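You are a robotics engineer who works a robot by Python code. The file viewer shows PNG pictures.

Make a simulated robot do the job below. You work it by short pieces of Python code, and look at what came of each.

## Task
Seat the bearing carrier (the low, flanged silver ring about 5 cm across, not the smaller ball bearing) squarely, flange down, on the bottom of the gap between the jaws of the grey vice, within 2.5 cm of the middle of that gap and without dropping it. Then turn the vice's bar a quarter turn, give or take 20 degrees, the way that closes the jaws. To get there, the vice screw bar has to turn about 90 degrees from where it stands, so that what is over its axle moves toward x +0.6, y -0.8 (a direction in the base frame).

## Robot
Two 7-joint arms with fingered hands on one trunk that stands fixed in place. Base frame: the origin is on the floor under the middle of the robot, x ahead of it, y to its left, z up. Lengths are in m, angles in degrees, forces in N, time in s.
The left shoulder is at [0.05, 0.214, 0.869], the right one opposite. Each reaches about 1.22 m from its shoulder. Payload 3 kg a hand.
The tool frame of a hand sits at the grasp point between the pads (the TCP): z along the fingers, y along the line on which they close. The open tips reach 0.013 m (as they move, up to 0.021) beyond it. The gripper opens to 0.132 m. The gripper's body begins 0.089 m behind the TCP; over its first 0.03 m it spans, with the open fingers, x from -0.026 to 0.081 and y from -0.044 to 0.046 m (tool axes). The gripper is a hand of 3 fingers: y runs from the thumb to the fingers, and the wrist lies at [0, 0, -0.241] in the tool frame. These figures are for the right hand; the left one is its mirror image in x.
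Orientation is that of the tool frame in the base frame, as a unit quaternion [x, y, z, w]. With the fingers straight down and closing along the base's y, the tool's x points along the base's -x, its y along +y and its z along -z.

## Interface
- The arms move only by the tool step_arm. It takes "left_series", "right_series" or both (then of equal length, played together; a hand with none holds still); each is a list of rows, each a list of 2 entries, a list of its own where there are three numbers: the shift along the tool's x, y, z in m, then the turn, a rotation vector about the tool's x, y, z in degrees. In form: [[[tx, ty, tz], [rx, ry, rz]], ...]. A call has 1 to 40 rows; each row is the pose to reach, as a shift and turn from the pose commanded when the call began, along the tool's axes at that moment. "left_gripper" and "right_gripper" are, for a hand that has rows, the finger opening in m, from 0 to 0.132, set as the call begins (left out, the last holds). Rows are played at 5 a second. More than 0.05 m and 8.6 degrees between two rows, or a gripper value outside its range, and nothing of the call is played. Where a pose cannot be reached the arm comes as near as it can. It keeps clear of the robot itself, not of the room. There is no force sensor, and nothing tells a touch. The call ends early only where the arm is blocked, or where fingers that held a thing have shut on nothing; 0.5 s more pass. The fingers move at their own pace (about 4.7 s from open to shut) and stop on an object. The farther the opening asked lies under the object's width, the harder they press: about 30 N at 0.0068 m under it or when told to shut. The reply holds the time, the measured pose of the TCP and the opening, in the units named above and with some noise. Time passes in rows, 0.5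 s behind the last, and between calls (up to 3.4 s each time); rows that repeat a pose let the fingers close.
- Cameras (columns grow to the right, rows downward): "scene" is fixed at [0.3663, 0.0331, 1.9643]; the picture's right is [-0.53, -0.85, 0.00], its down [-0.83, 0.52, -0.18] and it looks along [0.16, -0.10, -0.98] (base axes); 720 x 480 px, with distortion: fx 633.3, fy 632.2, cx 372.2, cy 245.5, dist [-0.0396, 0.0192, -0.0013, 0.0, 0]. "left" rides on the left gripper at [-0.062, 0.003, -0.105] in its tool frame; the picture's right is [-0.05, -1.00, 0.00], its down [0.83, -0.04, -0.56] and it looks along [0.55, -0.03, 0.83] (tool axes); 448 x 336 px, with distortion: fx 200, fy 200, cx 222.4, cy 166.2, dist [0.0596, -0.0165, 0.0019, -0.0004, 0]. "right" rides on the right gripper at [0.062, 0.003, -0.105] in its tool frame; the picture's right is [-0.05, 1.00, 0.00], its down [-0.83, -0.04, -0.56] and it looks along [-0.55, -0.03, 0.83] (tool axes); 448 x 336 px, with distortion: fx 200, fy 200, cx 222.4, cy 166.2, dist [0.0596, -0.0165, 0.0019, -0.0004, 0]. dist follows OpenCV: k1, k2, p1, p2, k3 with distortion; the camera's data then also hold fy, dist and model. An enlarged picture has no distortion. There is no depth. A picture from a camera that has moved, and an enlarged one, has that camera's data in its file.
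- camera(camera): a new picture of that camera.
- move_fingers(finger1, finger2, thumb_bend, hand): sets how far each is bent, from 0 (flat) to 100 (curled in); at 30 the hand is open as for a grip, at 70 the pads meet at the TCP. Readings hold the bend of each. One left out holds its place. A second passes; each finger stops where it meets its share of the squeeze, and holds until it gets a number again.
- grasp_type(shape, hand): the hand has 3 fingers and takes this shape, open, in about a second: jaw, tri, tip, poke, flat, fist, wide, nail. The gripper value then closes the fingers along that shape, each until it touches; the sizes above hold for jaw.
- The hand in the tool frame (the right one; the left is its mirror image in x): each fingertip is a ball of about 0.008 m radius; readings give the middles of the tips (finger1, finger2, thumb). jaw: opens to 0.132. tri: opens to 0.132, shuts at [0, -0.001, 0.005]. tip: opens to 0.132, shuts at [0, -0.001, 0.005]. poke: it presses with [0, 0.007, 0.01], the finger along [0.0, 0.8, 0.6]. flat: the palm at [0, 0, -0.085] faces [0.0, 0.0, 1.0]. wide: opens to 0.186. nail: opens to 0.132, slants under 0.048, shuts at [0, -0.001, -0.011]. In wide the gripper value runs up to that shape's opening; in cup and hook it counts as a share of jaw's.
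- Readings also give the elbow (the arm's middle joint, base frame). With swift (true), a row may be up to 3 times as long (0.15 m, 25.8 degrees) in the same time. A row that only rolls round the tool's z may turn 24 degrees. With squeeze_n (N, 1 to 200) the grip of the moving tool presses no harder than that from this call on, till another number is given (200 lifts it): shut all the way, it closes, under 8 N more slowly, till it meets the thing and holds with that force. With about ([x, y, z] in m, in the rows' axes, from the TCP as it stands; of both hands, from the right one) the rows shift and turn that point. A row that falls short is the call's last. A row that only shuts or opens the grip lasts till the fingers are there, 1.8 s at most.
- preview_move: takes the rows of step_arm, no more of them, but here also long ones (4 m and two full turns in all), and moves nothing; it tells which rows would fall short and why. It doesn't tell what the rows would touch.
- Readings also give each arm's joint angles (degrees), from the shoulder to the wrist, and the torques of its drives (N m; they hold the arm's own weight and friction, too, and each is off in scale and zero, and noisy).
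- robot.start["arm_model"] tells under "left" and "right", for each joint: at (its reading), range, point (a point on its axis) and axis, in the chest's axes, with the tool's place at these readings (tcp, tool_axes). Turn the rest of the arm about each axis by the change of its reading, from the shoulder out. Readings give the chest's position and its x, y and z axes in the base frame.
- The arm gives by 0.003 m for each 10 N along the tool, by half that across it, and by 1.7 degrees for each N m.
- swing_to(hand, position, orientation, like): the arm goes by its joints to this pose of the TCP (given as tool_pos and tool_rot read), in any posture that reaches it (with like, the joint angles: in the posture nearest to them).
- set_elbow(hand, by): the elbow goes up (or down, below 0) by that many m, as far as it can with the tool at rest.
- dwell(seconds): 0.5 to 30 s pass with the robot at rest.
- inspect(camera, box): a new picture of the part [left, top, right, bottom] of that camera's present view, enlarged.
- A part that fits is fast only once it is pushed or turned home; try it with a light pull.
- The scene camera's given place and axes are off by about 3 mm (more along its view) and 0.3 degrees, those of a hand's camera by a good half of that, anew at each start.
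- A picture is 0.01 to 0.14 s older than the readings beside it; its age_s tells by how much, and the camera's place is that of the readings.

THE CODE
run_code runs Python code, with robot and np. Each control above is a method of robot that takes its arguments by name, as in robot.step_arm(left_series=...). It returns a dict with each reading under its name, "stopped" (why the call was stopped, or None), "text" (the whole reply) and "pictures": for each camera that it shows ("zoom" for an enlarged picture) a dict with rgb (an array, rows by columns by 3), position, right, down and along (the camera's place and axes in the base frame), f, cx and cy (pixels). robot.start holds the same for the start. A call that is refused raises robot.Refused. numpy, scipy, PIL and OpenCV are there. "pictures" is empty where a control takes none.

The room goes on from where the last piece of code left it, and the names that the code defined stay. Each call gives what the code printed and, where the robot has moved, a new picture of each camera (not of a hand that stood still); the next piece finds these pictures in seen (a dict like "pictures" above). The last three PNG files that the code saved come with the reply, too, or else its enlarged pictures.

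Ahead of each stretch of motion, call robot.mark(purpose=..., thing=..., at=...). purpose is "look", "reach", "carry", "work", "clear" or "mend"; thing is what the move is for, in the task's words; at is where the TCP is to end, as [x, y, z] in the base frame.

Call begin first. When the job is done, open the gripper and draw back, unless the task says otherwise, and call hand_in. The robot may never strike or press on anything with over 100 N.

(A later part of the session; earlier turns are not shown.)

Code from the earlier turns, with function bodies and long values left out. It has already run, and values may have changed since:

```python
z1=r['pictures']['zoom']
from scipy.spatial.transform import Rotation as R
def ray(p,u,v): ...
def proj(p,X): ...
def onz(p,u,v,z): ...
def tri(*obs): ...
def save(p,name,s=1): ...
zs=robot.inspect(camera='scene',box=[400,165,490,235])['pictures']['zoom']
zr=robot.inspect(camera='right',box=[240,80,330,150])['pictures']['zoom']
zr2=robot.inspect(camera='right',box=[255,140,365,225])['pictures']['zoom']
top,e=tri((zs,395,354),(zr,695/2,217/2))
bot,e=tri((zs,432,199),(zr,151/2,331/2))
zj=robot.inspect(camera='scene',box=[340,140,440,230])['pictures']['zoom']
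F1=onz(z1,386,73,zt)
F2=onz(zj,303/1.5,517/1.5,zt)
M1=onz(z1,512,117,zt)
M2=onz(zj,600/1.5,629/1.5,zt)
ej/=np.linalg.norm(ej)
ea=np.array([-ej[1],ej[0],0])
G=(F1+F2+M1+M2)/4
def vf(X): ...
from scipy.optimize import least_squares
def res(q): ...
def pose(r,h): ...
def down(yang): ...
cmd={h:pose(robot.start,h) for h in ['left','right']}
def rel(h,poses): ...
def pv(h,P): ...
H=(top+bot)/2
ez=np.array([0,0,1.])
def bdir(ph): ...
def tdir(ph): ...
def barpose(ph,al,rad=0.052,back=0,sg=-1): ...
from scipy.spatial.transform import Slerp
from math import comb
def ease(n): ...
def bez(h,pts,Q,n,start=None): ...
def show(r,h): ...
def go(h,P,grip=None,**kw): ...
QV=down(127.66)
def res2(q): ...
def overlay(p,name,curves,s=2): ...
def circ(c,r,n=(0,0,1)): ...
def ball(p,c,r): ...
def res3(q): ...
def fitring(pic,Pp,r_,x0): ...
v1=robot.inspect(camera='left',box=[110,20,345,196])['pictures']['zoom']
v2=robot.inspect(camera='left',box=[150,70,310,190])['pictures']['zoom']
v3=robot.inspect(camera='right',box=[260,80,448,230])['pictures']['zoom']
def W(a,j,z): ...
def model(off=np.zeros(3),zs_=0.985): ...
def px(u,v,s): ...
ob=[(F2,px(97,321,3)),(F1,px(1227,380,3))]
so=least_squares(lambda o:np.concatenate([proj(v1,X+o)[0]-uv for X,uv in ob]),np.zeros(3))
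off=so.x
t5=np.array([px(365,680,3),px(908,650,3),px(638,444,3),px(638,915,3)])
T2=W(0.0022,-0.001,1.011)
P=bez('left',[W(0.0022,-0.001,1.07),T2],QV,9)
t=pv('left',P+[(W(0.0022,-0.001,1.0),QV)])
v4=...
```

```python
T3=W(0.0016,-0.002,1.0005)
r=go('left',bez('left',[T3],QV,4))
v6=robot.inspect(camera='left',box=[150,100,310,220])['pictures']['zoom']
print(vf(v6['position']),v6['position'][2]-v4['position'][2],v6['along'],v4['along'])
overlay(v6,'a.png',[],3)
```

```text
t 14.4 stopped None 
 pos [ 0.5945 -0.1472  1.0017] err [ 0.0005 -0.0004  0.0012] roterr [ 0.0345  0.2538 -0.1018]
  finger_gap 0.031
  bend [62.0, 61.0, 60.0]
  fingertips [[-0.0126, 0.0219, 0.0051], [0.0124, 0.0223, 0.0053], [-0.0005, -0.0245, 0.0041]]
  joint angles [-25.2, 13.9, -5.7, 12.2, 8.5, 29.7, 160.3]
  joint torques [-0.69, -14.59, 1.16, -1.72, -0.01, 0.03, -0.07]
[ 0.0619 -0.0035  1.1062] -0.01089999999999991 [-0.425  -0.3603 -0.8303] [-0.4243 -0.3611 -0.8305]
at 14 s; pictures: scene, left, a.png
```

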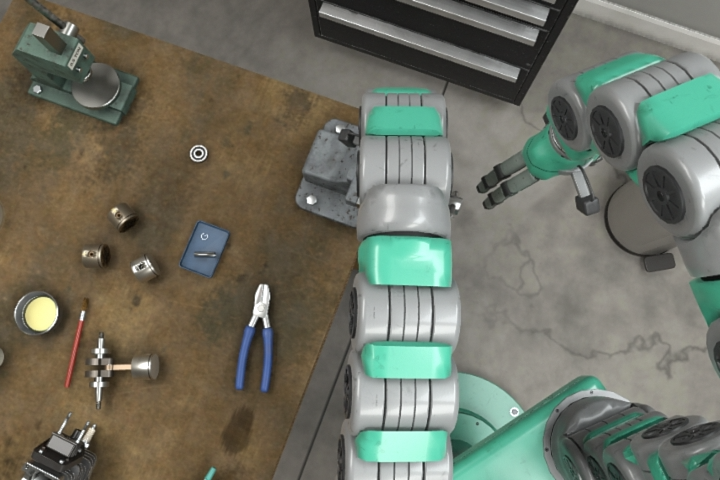

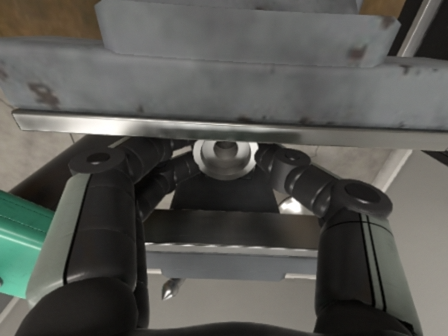

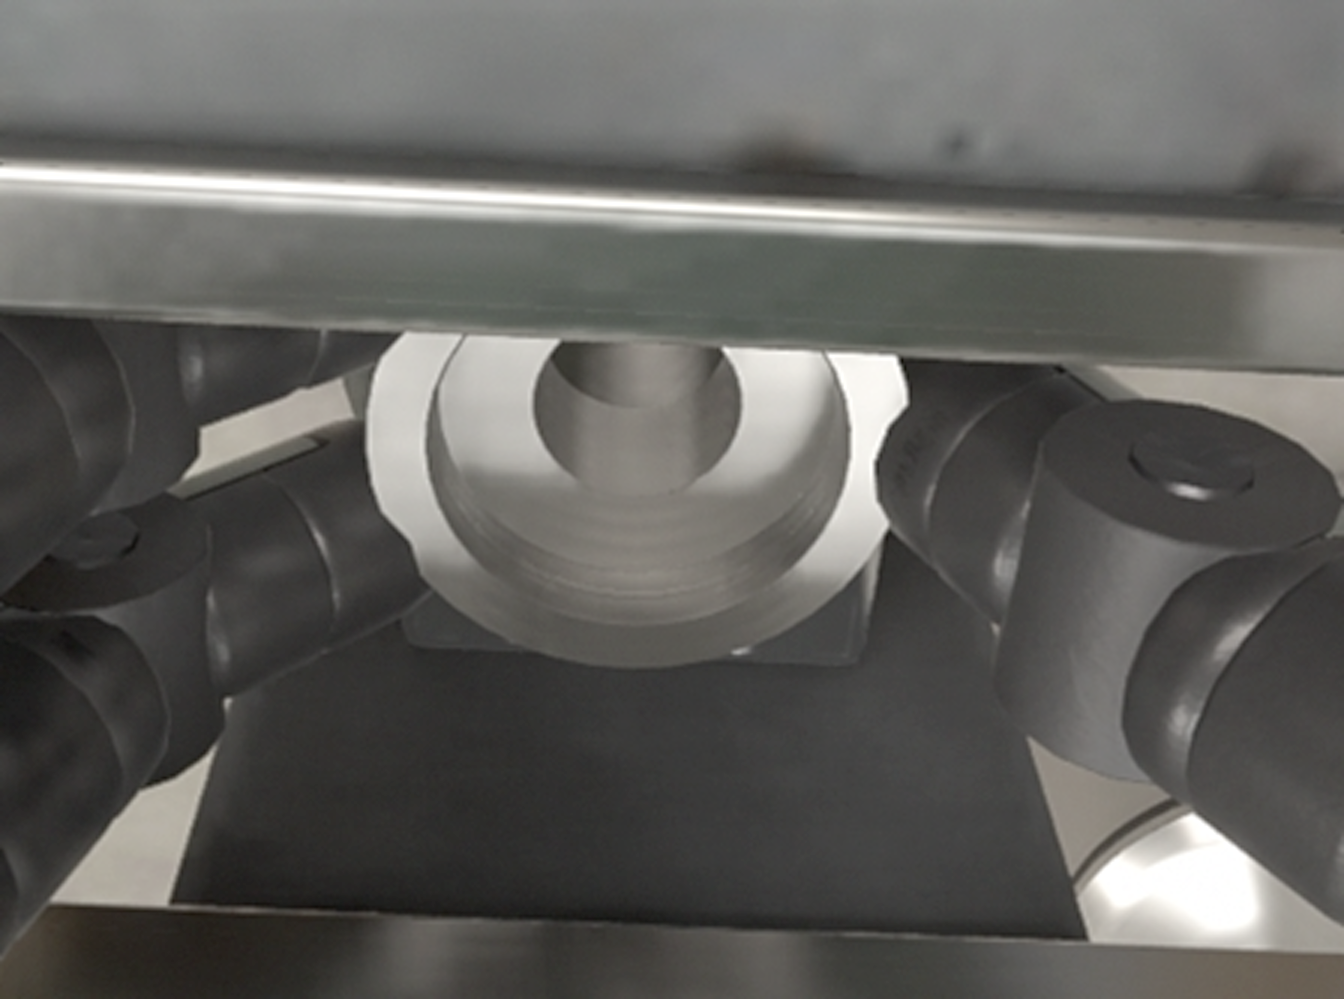

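```python
for z in [0.978,0.981,0.984,0.987]:
    a=vf(onz(v6,*px(402,640,3),z));b=vf(onz(v6,*px(865,658,3),z));e=vf(onz(v6,*px(800,663,3),z));print(z,a,b,b[1]-a[1],(a[1]+b[1])/2,e)
t6=np.array([px(365,430,3),px(908,400,3),px(638,667,3),px(440,597,3),px(800,626,3)])
print(vf(fitring(v6,t6,0.0194,[0.6,-0.15,1.0])))
print('carrier bottom by earlier fit',1.0944-0.0218+v6['position'][2]-v2['position'][2])
# plan the right hand's turn with offsets
def barpose(ph,al,rad=0.055,back=0,dph=0):
    a=np.radians(al);z=np.cos(a)*ea-np.sin(a)*bdir(ph+dph);y=-tdir(ph+dph)
    return H+rad*bdir(ph)-back*z,R.from_matrix(np.array([np.cross(y,z),y,z]).T)
```

```text
0.978 [-0.0352 -0.019   0.978 ] [-0.0349  0.0255  0.978 ] 0.0445375567252516 0.003250557159254378 [-0.0359  0.0193  0.978 ]
0.981 [-0.033  -0.0187  0.981 ] [-0.0327  0.0248  0.981 ] 0.04349533620906006 0.0030920255112228887 [-0.0336  0.0188  0.981 ]
0.984 [-0.0307 -0.0183  0.984 ] [-0.0304  0.0242  0.984 ] 0.04245311569286851 0.002933493863191432 [-0.0313  0.0183  0.984 ]
0.987 [-0.0284 -0.0179  0.987 ] [-0.0281  0.0235  0.987 ] 0.041410895176677044 0.0027749622151599963 [-0.029   0.0177  0.987 ]
[0.0014 0.0012 1.0033]
carrier bottom by earlier fit 0.9805999999999999
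at 14 s; pictures: none, as the robot has not moved
```

```python
LE=np.array([0.55,0.14,1.16])
def path(h,segs,Q,n,rot_from=0.0,rot_to=1.0):
    p0,R0=cmd[h];B=[];ts=np.linspace(0,1,200)
    for pts in segs:
        Pp=[p0]+[np.array(p,float) for p in pts];k=len(Pp)-1
        B.append(sum(comb(k,i)*((1-ts)**(k-i)*ts**i)[:,None]*Pp[i] for i in range(k+1)));p0=Pp[-1]
    B=np.concatenate(B);L=np.r_[0,np.cumsum(np.linalg.norm(np.diff(B,axis=0),axis=1))];L/=L[-1]
    sl=Slerp([0,1],R.concatenate([R0,Q]))
    return [(np.array([np.interp(s,L,B[:,j]) for j in range(3)]),sl(np.clip((s-rot_from)/(rot_to-rot_from),0,1))) for s in ease(n)]
U=W(0.0016,-0.002,1.075)
P=path('left',[[U],[U+[0,0,0.075],LE]],down(105),17,rot_from=0.3)
t=pv('left',P);print(t)
if t.startswith('every'):
    robot.mark(purpose='clear',thing='bearing carrier',at=LE.tolist())
    r=go('left',[cmd['left']],grip=0.052)
    if r['left_finger_gap']>0.047:
        r=go('left',P)
        k1=robot.inspect(camera='scene',box=[340,140,440,230])['pictures']['zoom'];overlay(k1,'a.png',[circ(W(0,0,0.986+0.0219),0.0194)],1.5)
```

```text
every row is in reach
t 15.6 stopped None 
 pos [ 0.594  -0.1459  1.0017] err [0.     0.0009 0.0012] roterr [ 0.0345  0.2538 -0.1018]
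  finger_gap 0.0515
  bend [54.0, 54.0, 54.0]
  fingertips [[-0.0122, 0.0342, 0.0048], [0.0116, 0.0337, 0.004], [0.0002, -0.0351, 0.0044]]
  joint angles [-25.2, 13.9, -5.7, 12.3, 8.5, 29.6, 160.3]
  joint torques [-0.91, -18.02, 1.71, -4.39, -0.05, -0.04, -0.06]
t 19.4 stopped None 
 pos [0.5511 0.1401 1.1607] err [0.0011 0.0001 0.0007] roterr [-0.1286  0.0987 -0.0532]
  finger_gap 0.0518
  bend [54.0, 54.0, 54.0]
  fingertips [[-0.0122, 0.0342, 0.0048], [0.0116, 0.0337, 0.004], [0.0002, -0.0351, 0.0044]]
  joint angles [-14.8, 5.7, 3.9, 15.4, -7.5, 33.7, 116.1]
  joint torques [-0.85, -12.78, -1.92, -3.9, -0.09, -0.01, -0.07]
at 19 s; pictures: scene, left, a.png
```

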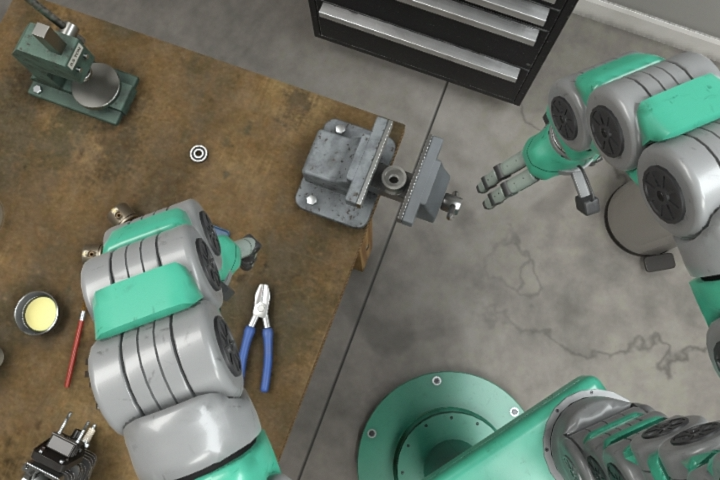

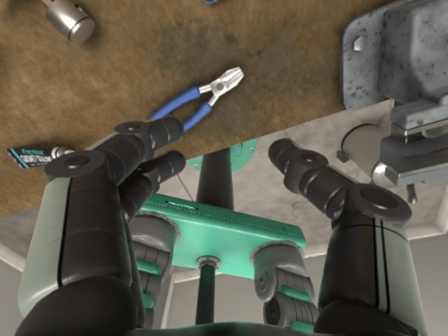

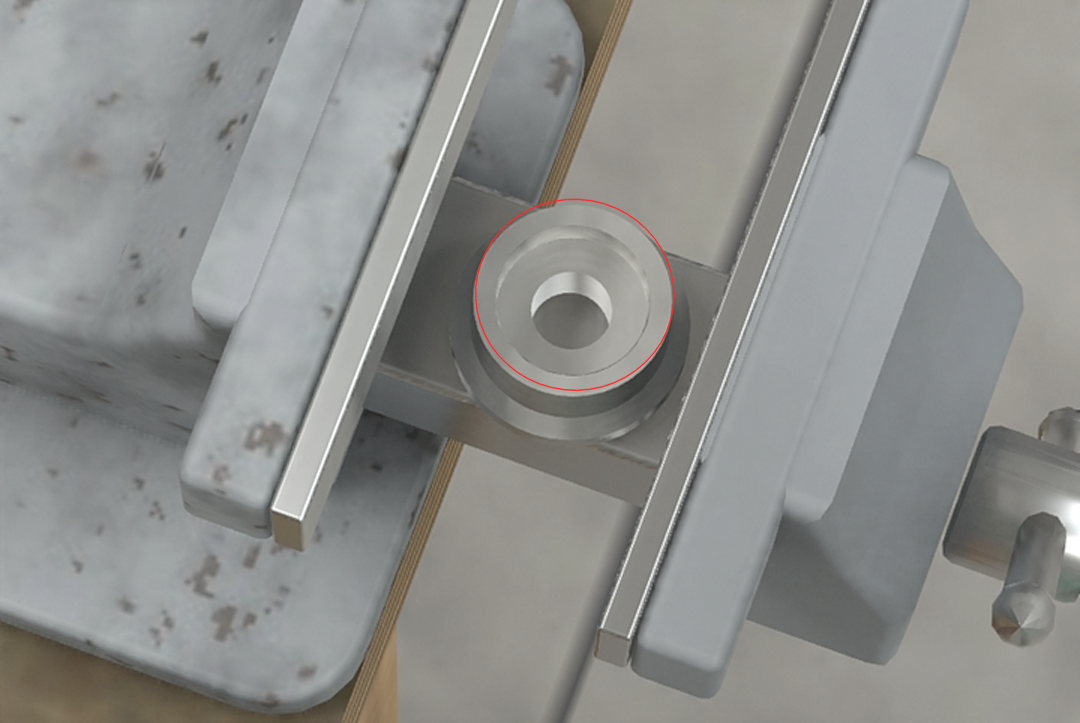

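```python
for nm,o in [('nose far',[(zs,394,77),(zr,283/2,487/2)]),('nose near',[(zs,281,394),(zr,600/2,157/2)]),('shoulder far',[(z1,539,205),(zr2,310/2,222/2)])]:
    X,e=tri(*o);print(nm,vf(X),e)
print('bar dia',np.linalg.norm(onz(zs,385,300,1.0)-onz(zs,428,310,1.0)),'ball',np.linalg.norm(onz(zs,368,354,1.035)-onz(zs,422,354,1.035)))
def barpose(ph,al,be=0,rad=0.056,back=0,up=0):
    a=np.radians(al);b=np.radians(be)
    n=np.cos(b)*ea-np.sin(b)*tdir(ph);y=-(np.cos(b)*tdir(ph)+np.sin(b)*ea)
    z=np.cos(a)*n-np.sin(a)*bdir(ph)
    return H+(rad+up)*bdir(ph)-back*z,R.from_matrix(np.array([np.cross(y,z),y,z]).T)
for al in [45,55,60,65,70,75]:
  for be in [0,15,30,45]:
    P=[barpose(-30,al,be,up=0.05)]+[barpose(ph,al,be) for ph in [-35,-30,-15,0,15,30,45,60,68]]+[barpose(62,al,be,back=0.06)]
    print(al,be,pv('right',P)[:150])
```

```text
nose far [-0.0838  0.0394  0.9637] [0.0061 0.0061]
nose near [-0.0832 -0.0367  0.9606] [0.0005 0.0005]
shoulder far [-0.0544  0.0386  1.039 ] [0.0006 0.0006]
bar dia 0.010028477903921699 ball 0.011840648823904957
45 0 right hand would fall short: row 1, 2, 3, 4 (row 1: joint 4 at its end (1 is at the shoulder); short by 0.031 m and 16.0 degrees; another posture of t
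45 15 right hand would fall short: row 1, 2, 3, 4 (row 1: joint 4 at its end (1 is at the shoulder); short by 0.012 m and 7.0 degrees; another posture of th
45 30 right hand would fall short: row 11 (row 11: joint 6, 7 at its end (1 is at the shoulder); short by 0.012 m and 1.0 degrees; no clear posture reaches 
45 45 right hand would fall short: row 5, 6, 7, 8, 9, 10, 11 (row 5: joint 3, 7 at its end (1 is at the shoulder); short by 0.006 m and 5.0 degrees; no clea
55 0 right hand would fall short: row 1, 2, 3, 4 (row 1: joint 4 at its end (1 is at the shoulder); short by 0.012 m and 6.0 degrees; another posture of th
55 15 right hand would fall short: row 2, 3 (row 2: joint 4 at its end (1 is at the shoulder); short by 0.035 m and 4.0 degrees; another posture of the arm 
55 30 right hand would fall short: row 11 (row 11: joint 6, 7 at its end (1 is at the shoulder); short by 0.06 m and 6.0 degrees; no clear posture reaches t
55 45 right hand would fall short: row 6, 7, 8, 9, 10, 11 (row 6: joint 3, 7 at its end (1 is at the shoulder); short by 0.006 m and 4.0 degrees; no clear p
60 0 right hand would fall short: row 2, 3 (row 2: joint 4 at its end (1 is at the shoulder); short by 0.051 m and 6.0 degrees; another posture of the arm 
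60 15 right hand would fall short: row 2, 11 (row 2: joint 4 at its end (1 is at the shoulder); short by 0.016 m and 2.0 degrees; another posture of the arm
60 30 right hand would fall short: row 10, 11 (row 10: joint 6, 7 at its end (1 is at the shoulder); short by 0.006 m and 4.0 degrees; no clear posture reac
60 45 right hand would fall short: row 7, 8, 9, 10, 11 (row 7: joint 3, 7 at its end (1 is at the shoulder); short by 0.015 m and 15.0 degrees; no clear pos
65 0 right hand would fall short: row 2, 3 (row 2: joint 4 at its end (1 is at the shoulder); short by 0.03 m and 3.0 degrees; another posture of the arm r
65 15 right hand would fall short: row 11 (row 11: joint 6 at its end (1 is at the shoulder); short by 0.047 m and 5.0 degrees; no clear posture reaches the
65 30 right hand would fall short: row 10, 11 (row 10: joint 6, 7 at its end (1 is at the shoulder); short by 0.009 m and 9.0 degrees; no clear posture reac
65 45 right hand would fall short: row 7, 8, 9, 10, 11 (row 7: joint 3, 7 at its end (1 is at the shoulder); short by 0.01 m and 8.0 degrees; no clear postu
70 0 right hand would fall short: row 11 (row 11: joint 6 at its end (1 is at the shoulder); short by 0.041 m and 4.0 degrees; no clear posture reaches the
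70 15 right hand would fall short: row 10, 11 (row 10: joint 6 at its end (1 is at the shoulder); short by 0.004 m and 4.0 degrees; no clear posture reaches
70 30 right hand would fall short: row 9, 10, 11 (row 9: joint 6, 7 at its end (1 is at the shoulder); short by 0.005 m and 4.0 degrees; no clear posture re
70 45 right hand would fall short: row 7, 8, 9, 10, 11 (row 7: joint 3, 7 at its end (1 is at the shoulder); short by 0.007 m and 6.0 degrees; no clear post
75 0 right hand would fall short: row 10, 11 (row 10: joint 6 at its end (1 is at the shoulder); short by 0.003 m and 4.0 degrees; no clear posture reaches
75 15 right hand would fall short: row 10, 11 (row 10: joint 6 at its end (1 is at the shoulder); short by 0.008 m and 9.0 degrees; no clear posture reaches
75 30 right hand would fall short: row 9, 10, 11 (row 9: joint 6, 7 at its end (1 is at the shoulder); short by 0.007 m and 7.0 degrees; no clear posture re
75 45 right hand would fall short: row 7, 8, 9, 10, 11 (row 7: joint 3, 7 at its end (1 is at the shoulder); short by 0.004 m and 4.0 degrees; no clear post
at 19 s; pictures: scene
```

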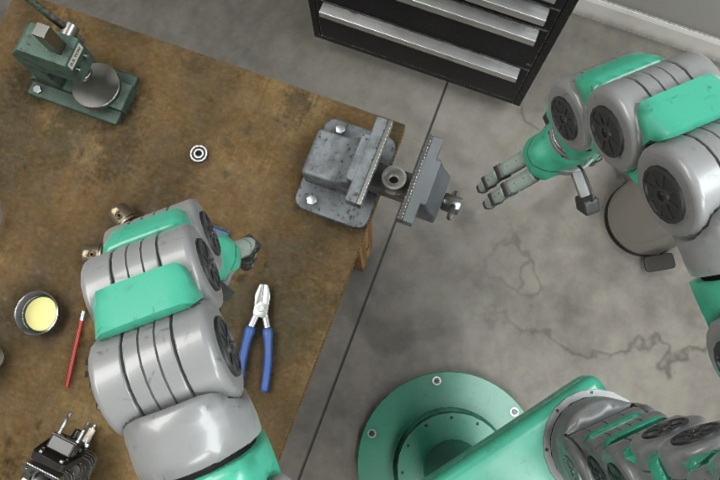

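```python
AL,BE=52,26
pre=barpose(-30,AL,BE,back=0.03,up=0.022)
print(pre[0],np.degrees((pre[1]*cmd['right'][1].inv()).magnitude()))
P=bez('right',[barpose(-30,AL,BE,back=0.06,up=0.045)[0],pre[0]],pre[1],13)
rest=[barpose(ph,AL,BE,back=-0.003) for ph in [-33,-30,-15,0,15,30,45,60,67]]
t=pv('right',P+rest);print(t)
if t.startswith('every'):
    robot.mark(purpose='reach',thing="vice's bar",at=rest[1][0].tolist())
    r=go('right',P,grip=0.045)
    w1=robot.inspect(camera='right',box=[130,50,320,200])['pictures']['zoom']
    p_,Q_=pose(r,'right')
    overlay(w1,'a.png',[np.array([top,bot])]+[ball(w1,p_+Q_.apply(t_),0.008) for t_ in r['right_fingertips']],3)
```

```text
[ 0.4727 -0.1876  1.0618] 91.15978680687445
every row is in reach
Traceback (most recent call last):
  File "code24", line 9, in <module>
    r=go('right',P,grip=0.045)
  File "code8", line 22, in go
    r=robot.step_arm(**a,**kw);log.append(r)
Refused: row 5 steps farther than a row can; nothing moved
at 19 s; pictures: scene
```

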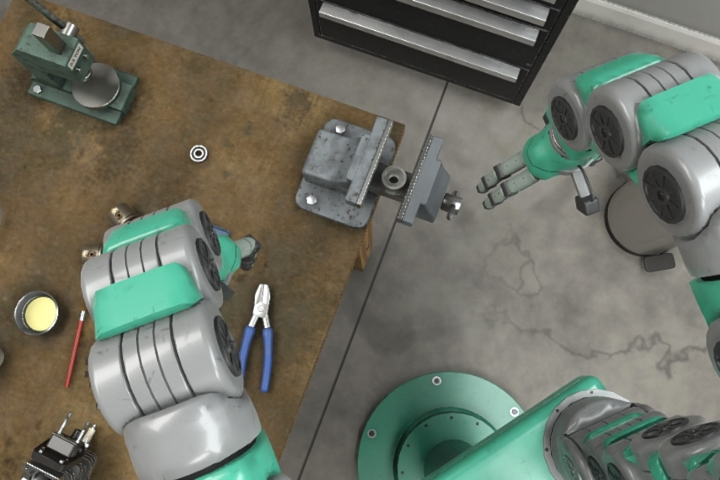

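```python
P=bez('right',[barpose(-30,AL,BE,back=0.06,up=0.045)[0],pre[0]],pre[1],18)
t=pv('right',P+rest);print(t)
if t.startswith('every'):
    robot.mark(purpose='reach',thing="vice's bar",at=rest[1][0].tolist())
    r=go('right',P,grip=0.045)
    w1=robot.inspect(camera='right',box=[130,50,320,200])['pictures']['zoom']
    p_,Q_=pose(r,'right')
    overlay(w1,'a.png',[np.array([top,bot])]+[ball(w1,p_+Q_.apply(t_),0.008) for t_ in r['right_fingertips']],3)
```

```text
every row is in reach
t 23.2 stopped None 
 pos [ 0.4714 -0.1883  1.0623] err [-0.0013 -0.0007  0.0005] roterr [-0.0575  0.2341 -0.0784]
  finger_gap 0.0453
  bend [57.0, 57.0, 56.0]
  fingertips [[0.0119, 0.0298, 0.0049], [-0.0121, 0.0295, 0.004], [0.0001, -0.0322, 0.0035]]
  joint angles [7.1, -5.7, 16.2, 34.9, -32.4, 9.9, -144.4]
  joint torques [-0.64, -10.16, -1.84, -5.1, -0.07, 0.76, -0.01]
at 23 s; pictures: scene, right, a.png
```

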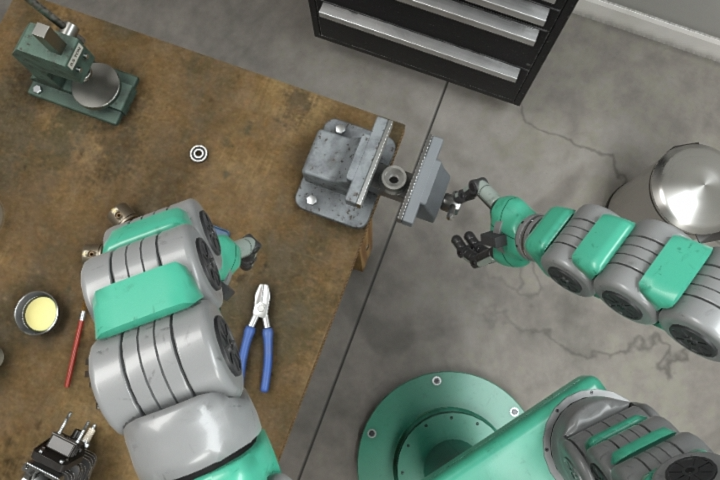

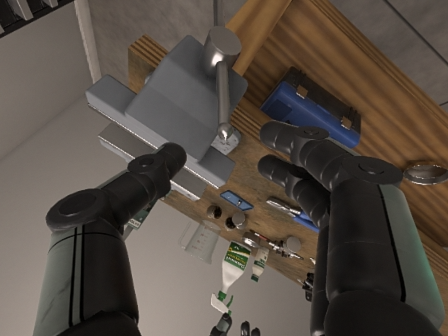

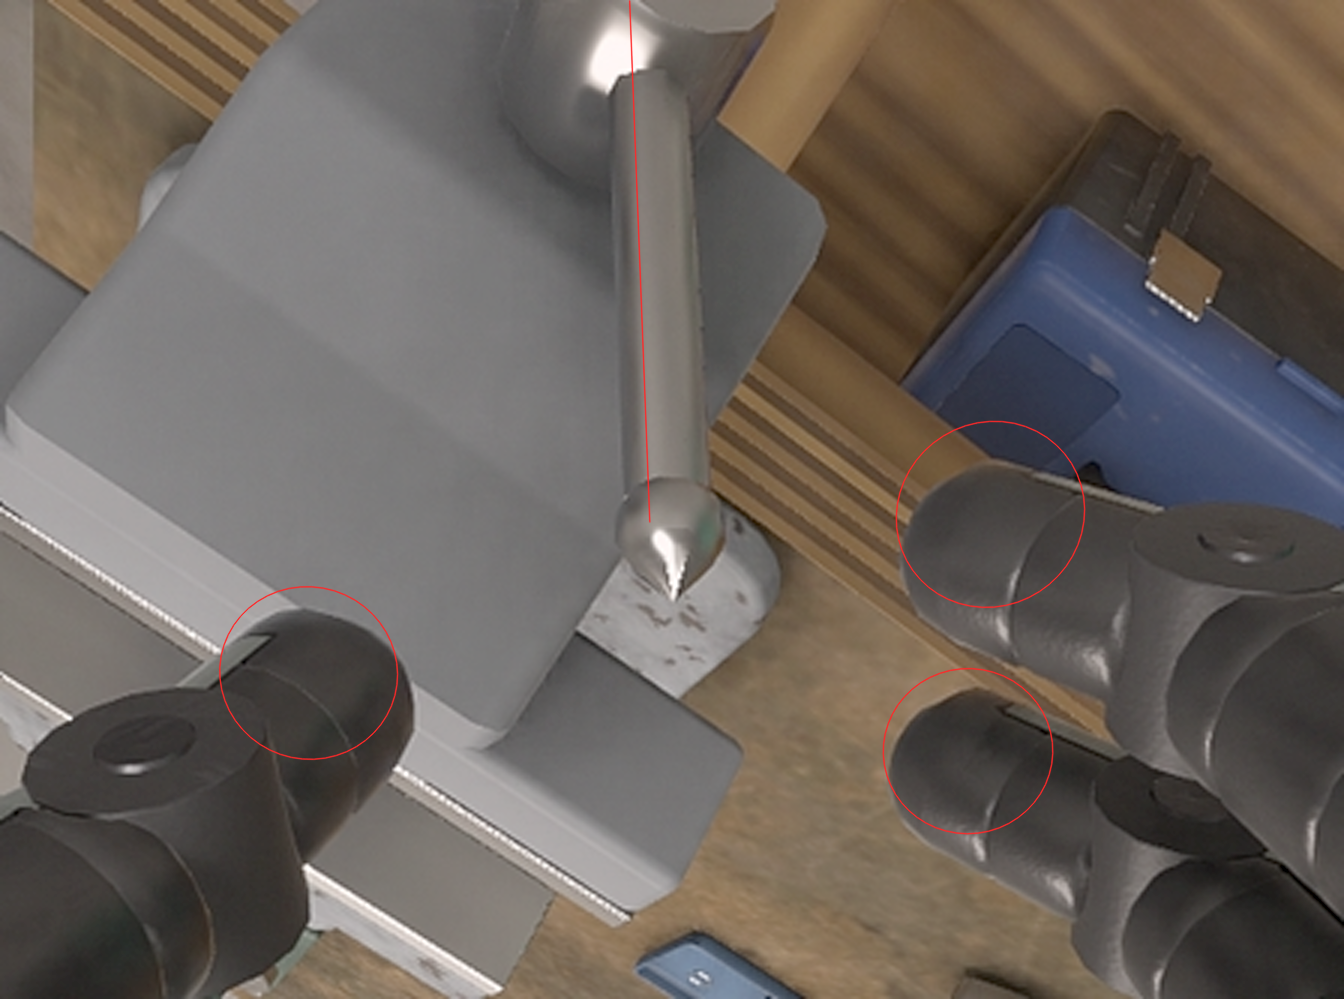

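```python
w2=robot.inspect(camera='scene',box=[410,170,530,275])['pictures']['zoom']
overlay(w2,'a.png',[np.array([top,bot])]+[ball(w2,cmd['right'][0]+cmd['right'][1].apply(t_),0.008) for t_ in r['right_fingertips']],2)
print(tri((zr,695/2,217/2),(w1,*px(669,529,3))),tri((zs,395,354),(w1,*px(669,529,3))),top)
print(cmd['right'][1].inv().apply(w1['position']-cmd['right'][0]),w1['right'],w1['down'],w1['along'])
```

```text
(array([ 0.4887, -0.1811,  1.0345]), array([0.0009, 0.0009])) (array([ 0.4889, -0.1815,  1.035 ]), array([0.0014, 0.0014])) [ 0.4897 -0.1821  1.035 ]
[ 0.0607  0.0037 -0.1071] [-0.812   0.3974 -0.4274] [-0.1005  0.6263  0.7731] [ 0.575   0.6707 -0.4686]
at 23 s; pictures: a.png
```

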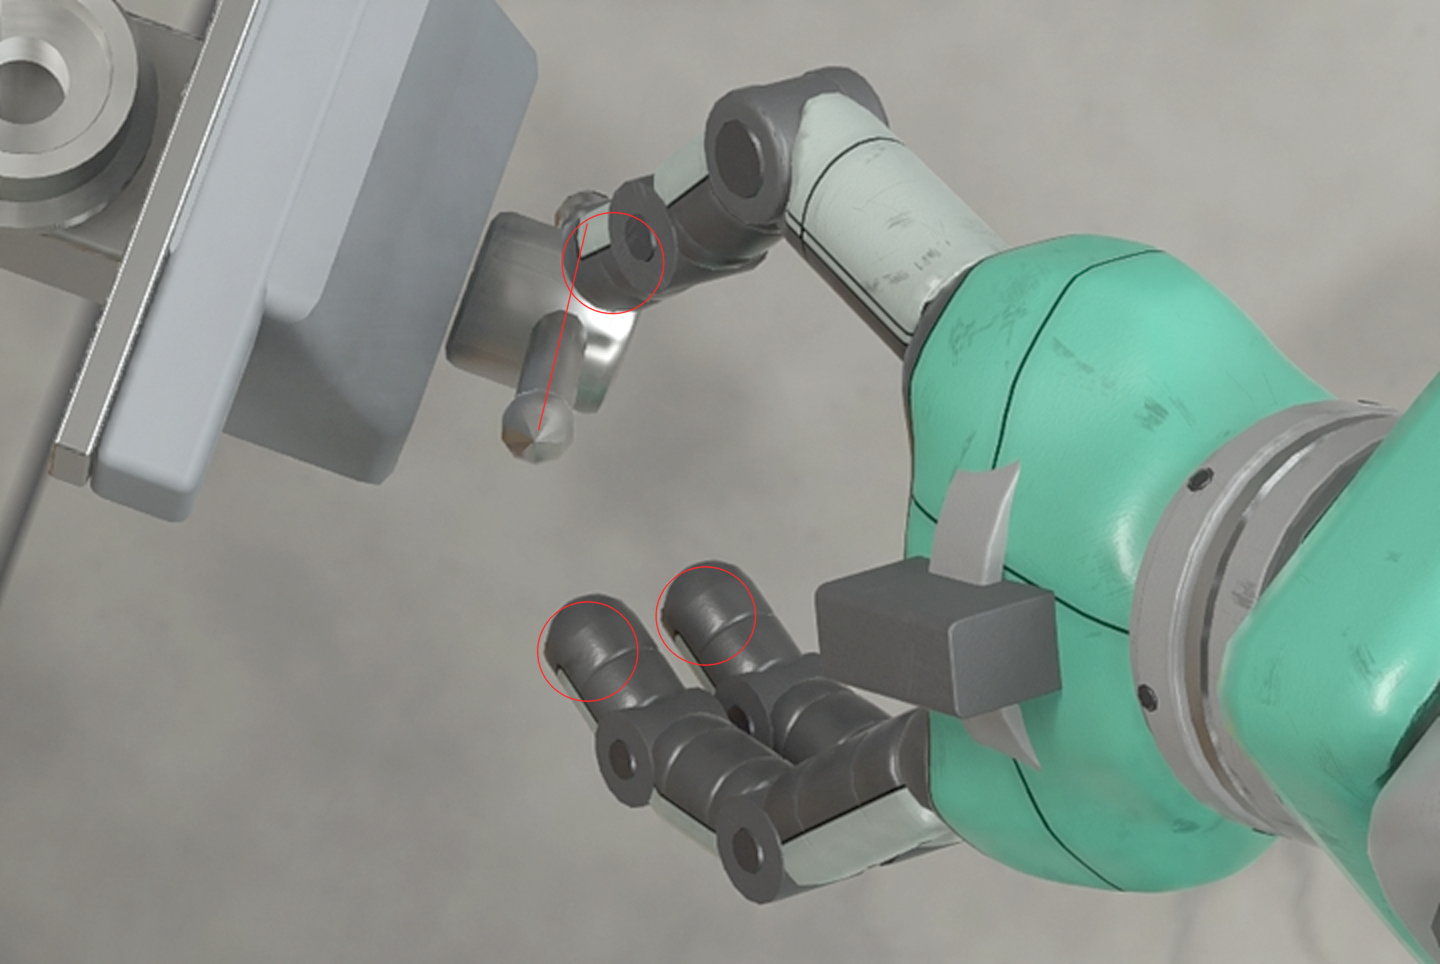

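```python
H0=(top+bot)/2
H=H0+[-0.0003,0.0003,-0.0023]
g=barpose(-30,AL,BE,back=-0.003)
robot.mark(purpose='reach',thing="vice's bar",at=g[0].tolist())
r=go('right',bez('right',[g[0]],g[1],6),grip=0.03)
r=go('right',[cmd['right']],grip=0.0,squeeze_n=25)
w3=robot.inspect(camera='right',box=[130,50,320,200])['pictures']['zoom']
w4=robot.inspect(camera='scene',box=[400,160,520,265])['pictures']['zoom']
overlay(w3,'a.png',[],2.5);overlay(w4,'b.png',[np.array([top,bot])],1.6)
```

```text
t 24.9 stopped None 
 pos [ 0.4968 -0.1881  1.0134] err [-0.0001  0.0009 -0.0001] roterr [-0.0575  0.2341 -0.0784]
  finger_gap 0.0298
  bend [61.0, 61.0, 61.0]
  fingertips [[0.0128, 0.0233, 0.0043], [-0.0119, 0.0228, 0.0053], [0.0002, -0.0242, 0.0032]]
  joint angles [8.5, -3.3, 14.4, 35.9, -34.0, 6.2, -144.1]
  joint torques [-0.49, -10.76, -1.54, -3.47, -0.04, -0.73, 0.04]
t 26.8 stopped None 
 pos [ 0.4973 -0.1885  1.0134] err [ 0.0004  0.0005 -0.0001] roterr [-0.0151  0.2586 -0.2311]
  finger_gap 0.0012
  bend [69.0, 73.0, 69.0]
  fingertips [[0.0127, 0.0097, 0.0053], [-0.0117, 0.001, 0.0024], [0.0, -0.0097, 0.0038]]
  joint angles [8.3, -3.3, 14.2, 35.9, -33.9, 6.1, -143.9]
  joint torques [-1.12, -11.88, -2.22, -0.04, 0.04, 2.7, 0.0]
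at 27 s; pictures: scene, right, a.png, b.png
```

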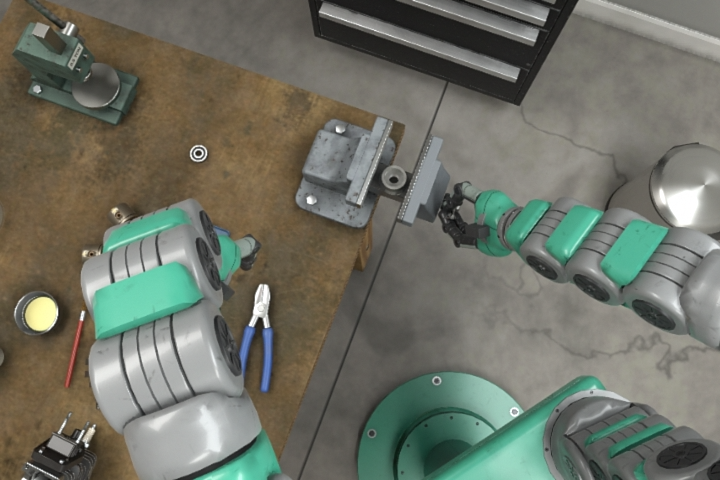

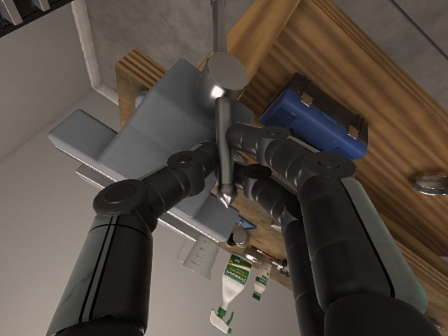

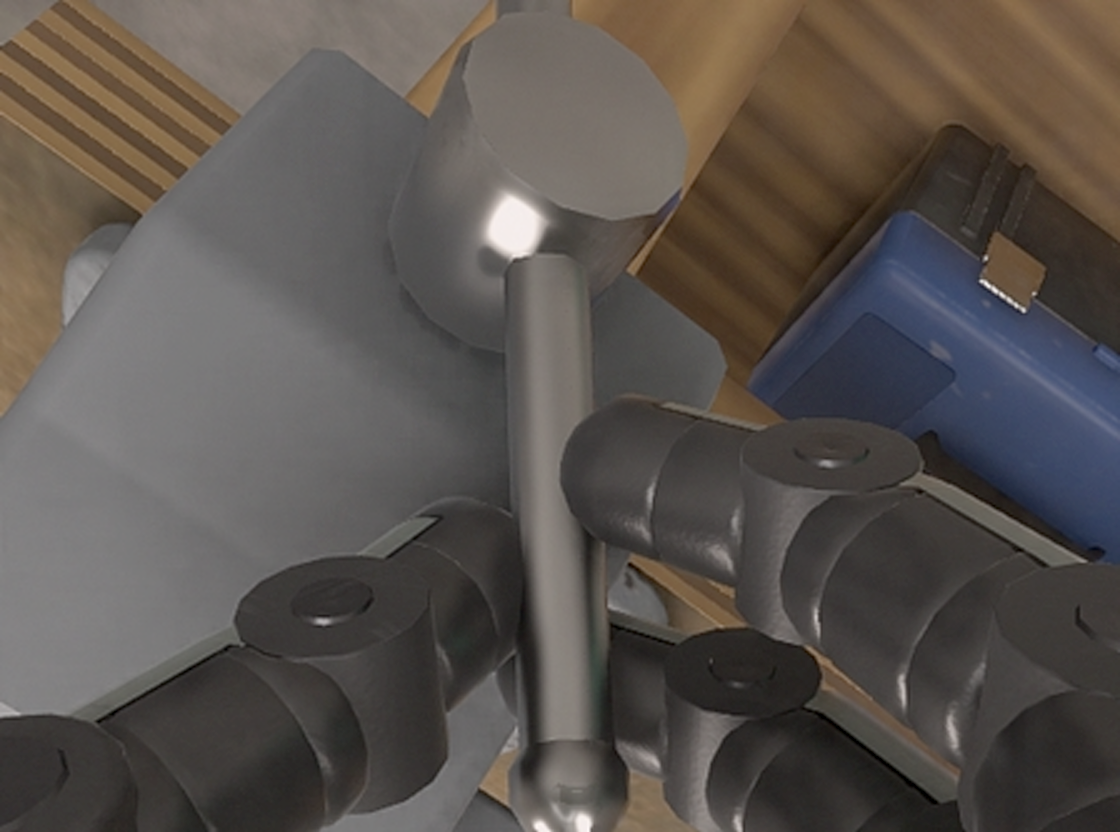

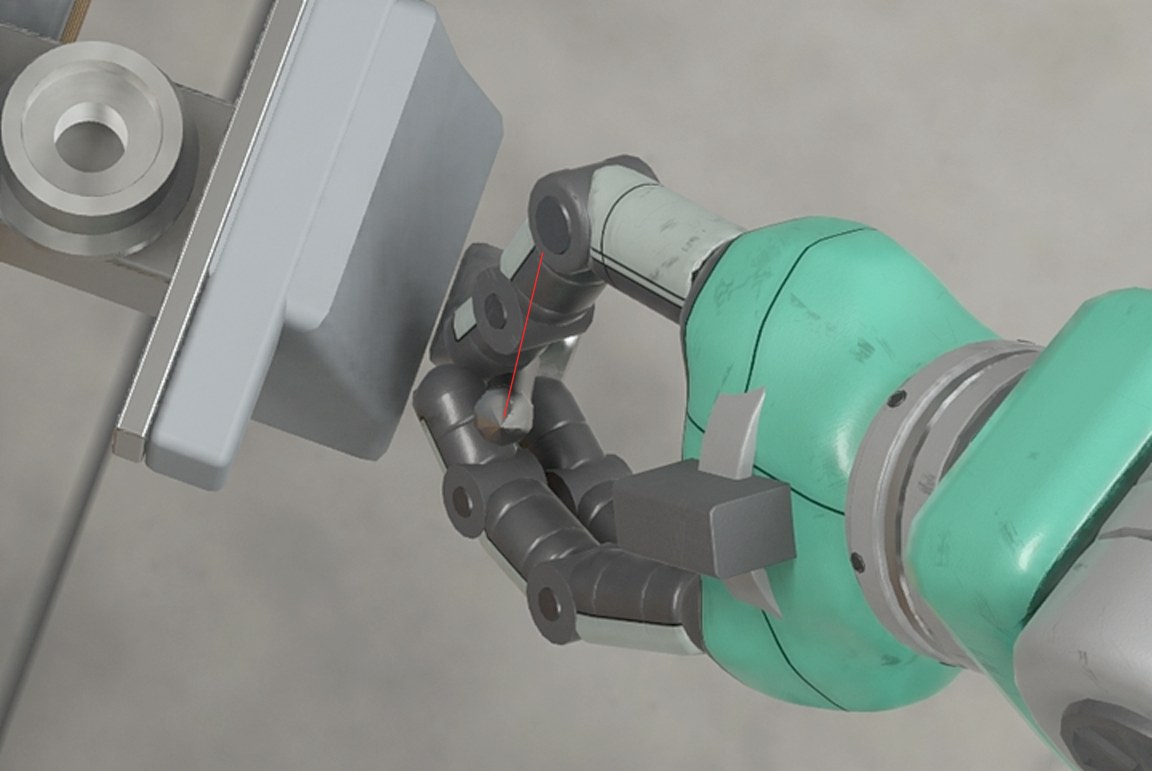

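```python
P=[barpose(-30+91*s_,AL,BE,back=-0.003+0.001*min(1,s_*4)) for s_ in ease(22)]
t=pv('right',P);print(t)
if t.startswith('every'):
    robot.mark(purpose='work',thing="vice's bar",at=P[-1][0].tolist())
    r=go('right',P)
    w5=robot.inspect(camera='right',box=[130,50,320,220])['pictures']['zoom']
    w6=robot.inspect(camera='scene',box=[380,120,520,250])['pictures']['zoom']
    overlay(w5,'a.png',[],2.5);overlay(w6,'b.png',[np.array([H0+0.0754*bdir(60),H0-0.0754*bdir(60)])],1.6)
```

```text
every row is in reach
t 31.5 stopped None 
 pos [ 0.5432 -0.2454  0.9945] err [0.001  0.0032 0.0002] roterr [0.0074 0.17   0.1067]
  finger_gap 0.0001
  bend [69.0, 72.0, 70.0]
  fingertips [[0.0119, 0.0082, 0.0053], [-0.0125, 0.0028, 0.0035], [0.0, -0.0097, 0.0038]]
  joint angles [7.6, 15.6, 27.8, 17.5, 21.7, 36.8, -167.8]
  joint torques [5.76, -28.5, -2.01, -4.78, 0.24, 3.52, -0.03]
at 31 s; pictures: scene, right, a.png, b.png
```

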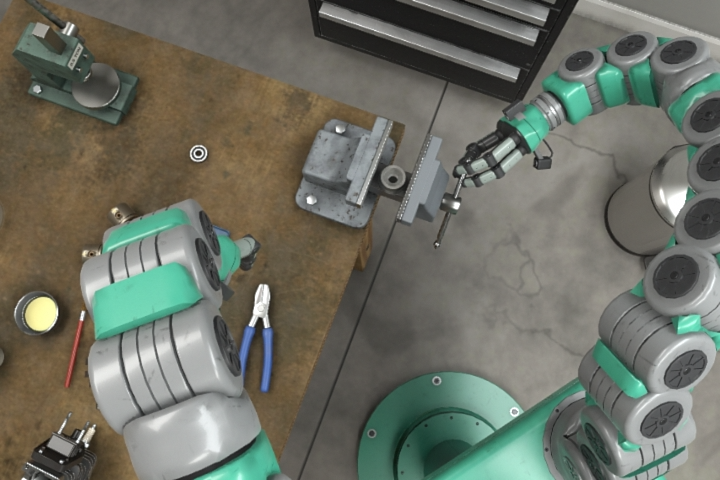

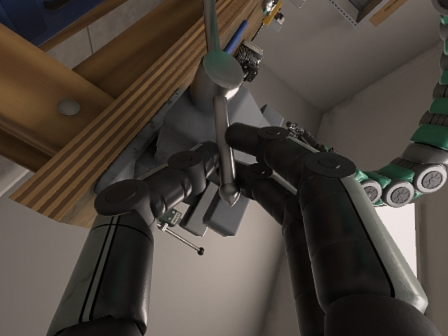

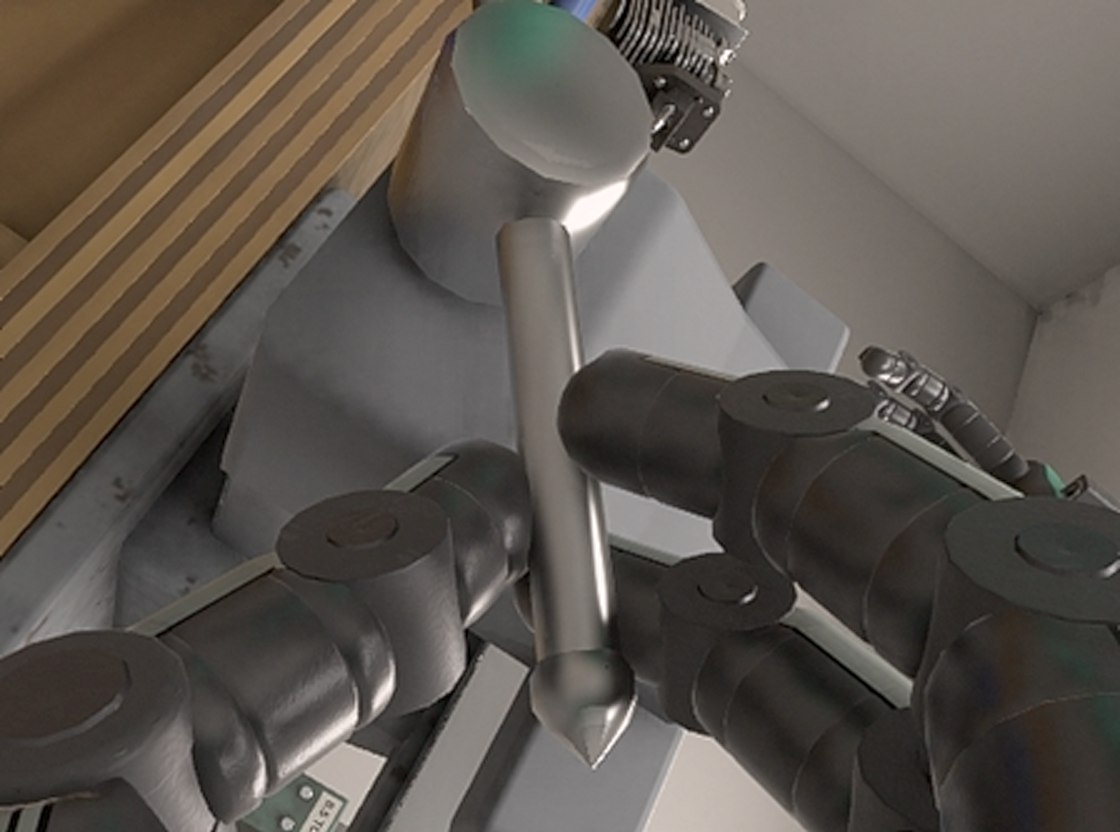

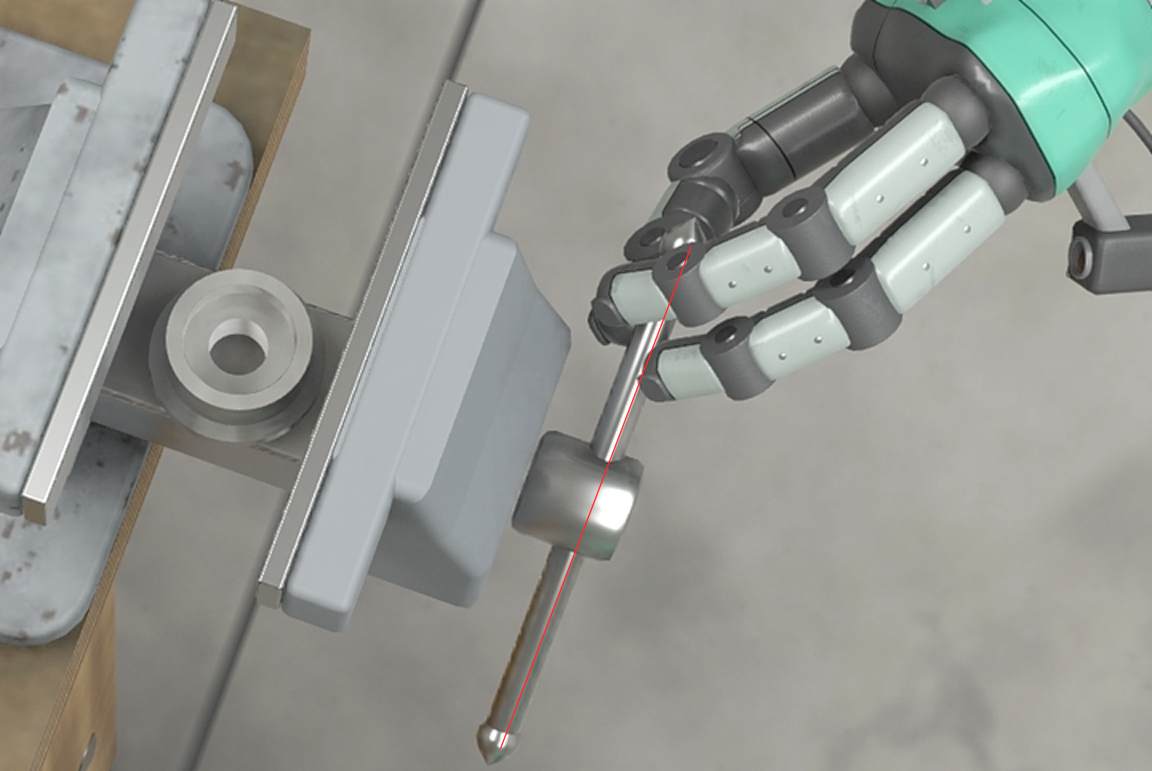

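```python
p0,Q0=cmd['right']
n_=np.cos(np.radians(BE))*ea-np.sin(np.radians(BE))*tdir(61)
A1=p0-0.04*n_+0.008*bdir(61)
A2=p0-0.08*n_+0.016*bdir(61)
E=p0-0.10*n_+0.02*bdir(61)+[-0.01,0,0.06]
QE=Slerp([0,1],R.concatenate([Q0,down(100)]))(0.3)
P=path('right',[[A1],[A2,E]],QE,11,rot_from=0.35)
print(E,vf(E),max(np.degrees((P[i][1]*P[i+1][1].inv()).magnitude()) for i in range(len(P)-1)))
t=pv('right',P);print(t)
if t.startswith('every'):
    robot.mark(purpose='clear',thing="vice's bar",at=E.tolist())
    r=go('right',[cmd['right']],grip=0.036)
    if r['right_finger_gap']>0.03:
        r=go('right',P,grip=0.05)
        e1=robot.inspect(camera='scene',box=[405,150,505,260])['pictures']['zoom']
        e2=robot.inspect(camera='scene',box=[340,140,440,230])['pictures']['zoom']
        overlay(e1,'a.png',[],2);overlay(e2,'b.png',[circ(W(0,0,0.986+0.0219),0.0194),np.array([M1,M2])],1.5)
```

```text
[ 0.4847 -0.3342  1.0257] [-0.1994  0.0796  1.0257] 5.670506626756754
every row is in reach
t 33.1 stopped None 
 pos [ 0.5427 -0.2486  0.9948] err [ 0.0005 -0.      0.0005] roterr [0.0074 0.17   0.1067]
  finger_gap 0.037
  bend [59.0, 59.0, 59.0]
  fingertips [[0.0125, 0.0265, 0.0052], [-0.0119, 0.0266, 0.0049], [0.0001, -0.0266, 0.0043]]
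  joint angles [7.7, 15.6, 27.9, 17.4, 21.6, 36.9, -167.8]
  joint torques [-1.19, -22.28, -6.1, -1.31, 1.16, 0.83, 0.01]
t 35.7 stopped None 
 pos [ 0.4839 -0.3356  1.028 ] err [-0.0008 -0.0014  0.0023] roterr [ 0.0144 -0.0128 -0.0981]
  finger_gap 0.0498
  bend [55.0, 55.0, 55.0]
  fingertips [[0.0112, 0.0332, 0.0054], [-0.0127, 0.0327, 0.0059], [0.0008, -0.0338, 0.0039]]
  joint angles [20.9, 9.6, 23.1, 19.8, 6.8, 33.2, -154.3]
  joint torques [-0.97, -23.84, -5.84, -0.65, 1.12, -0.18, 0.02]
at 36 s; pictures: scene, right, a.png, b.png
```

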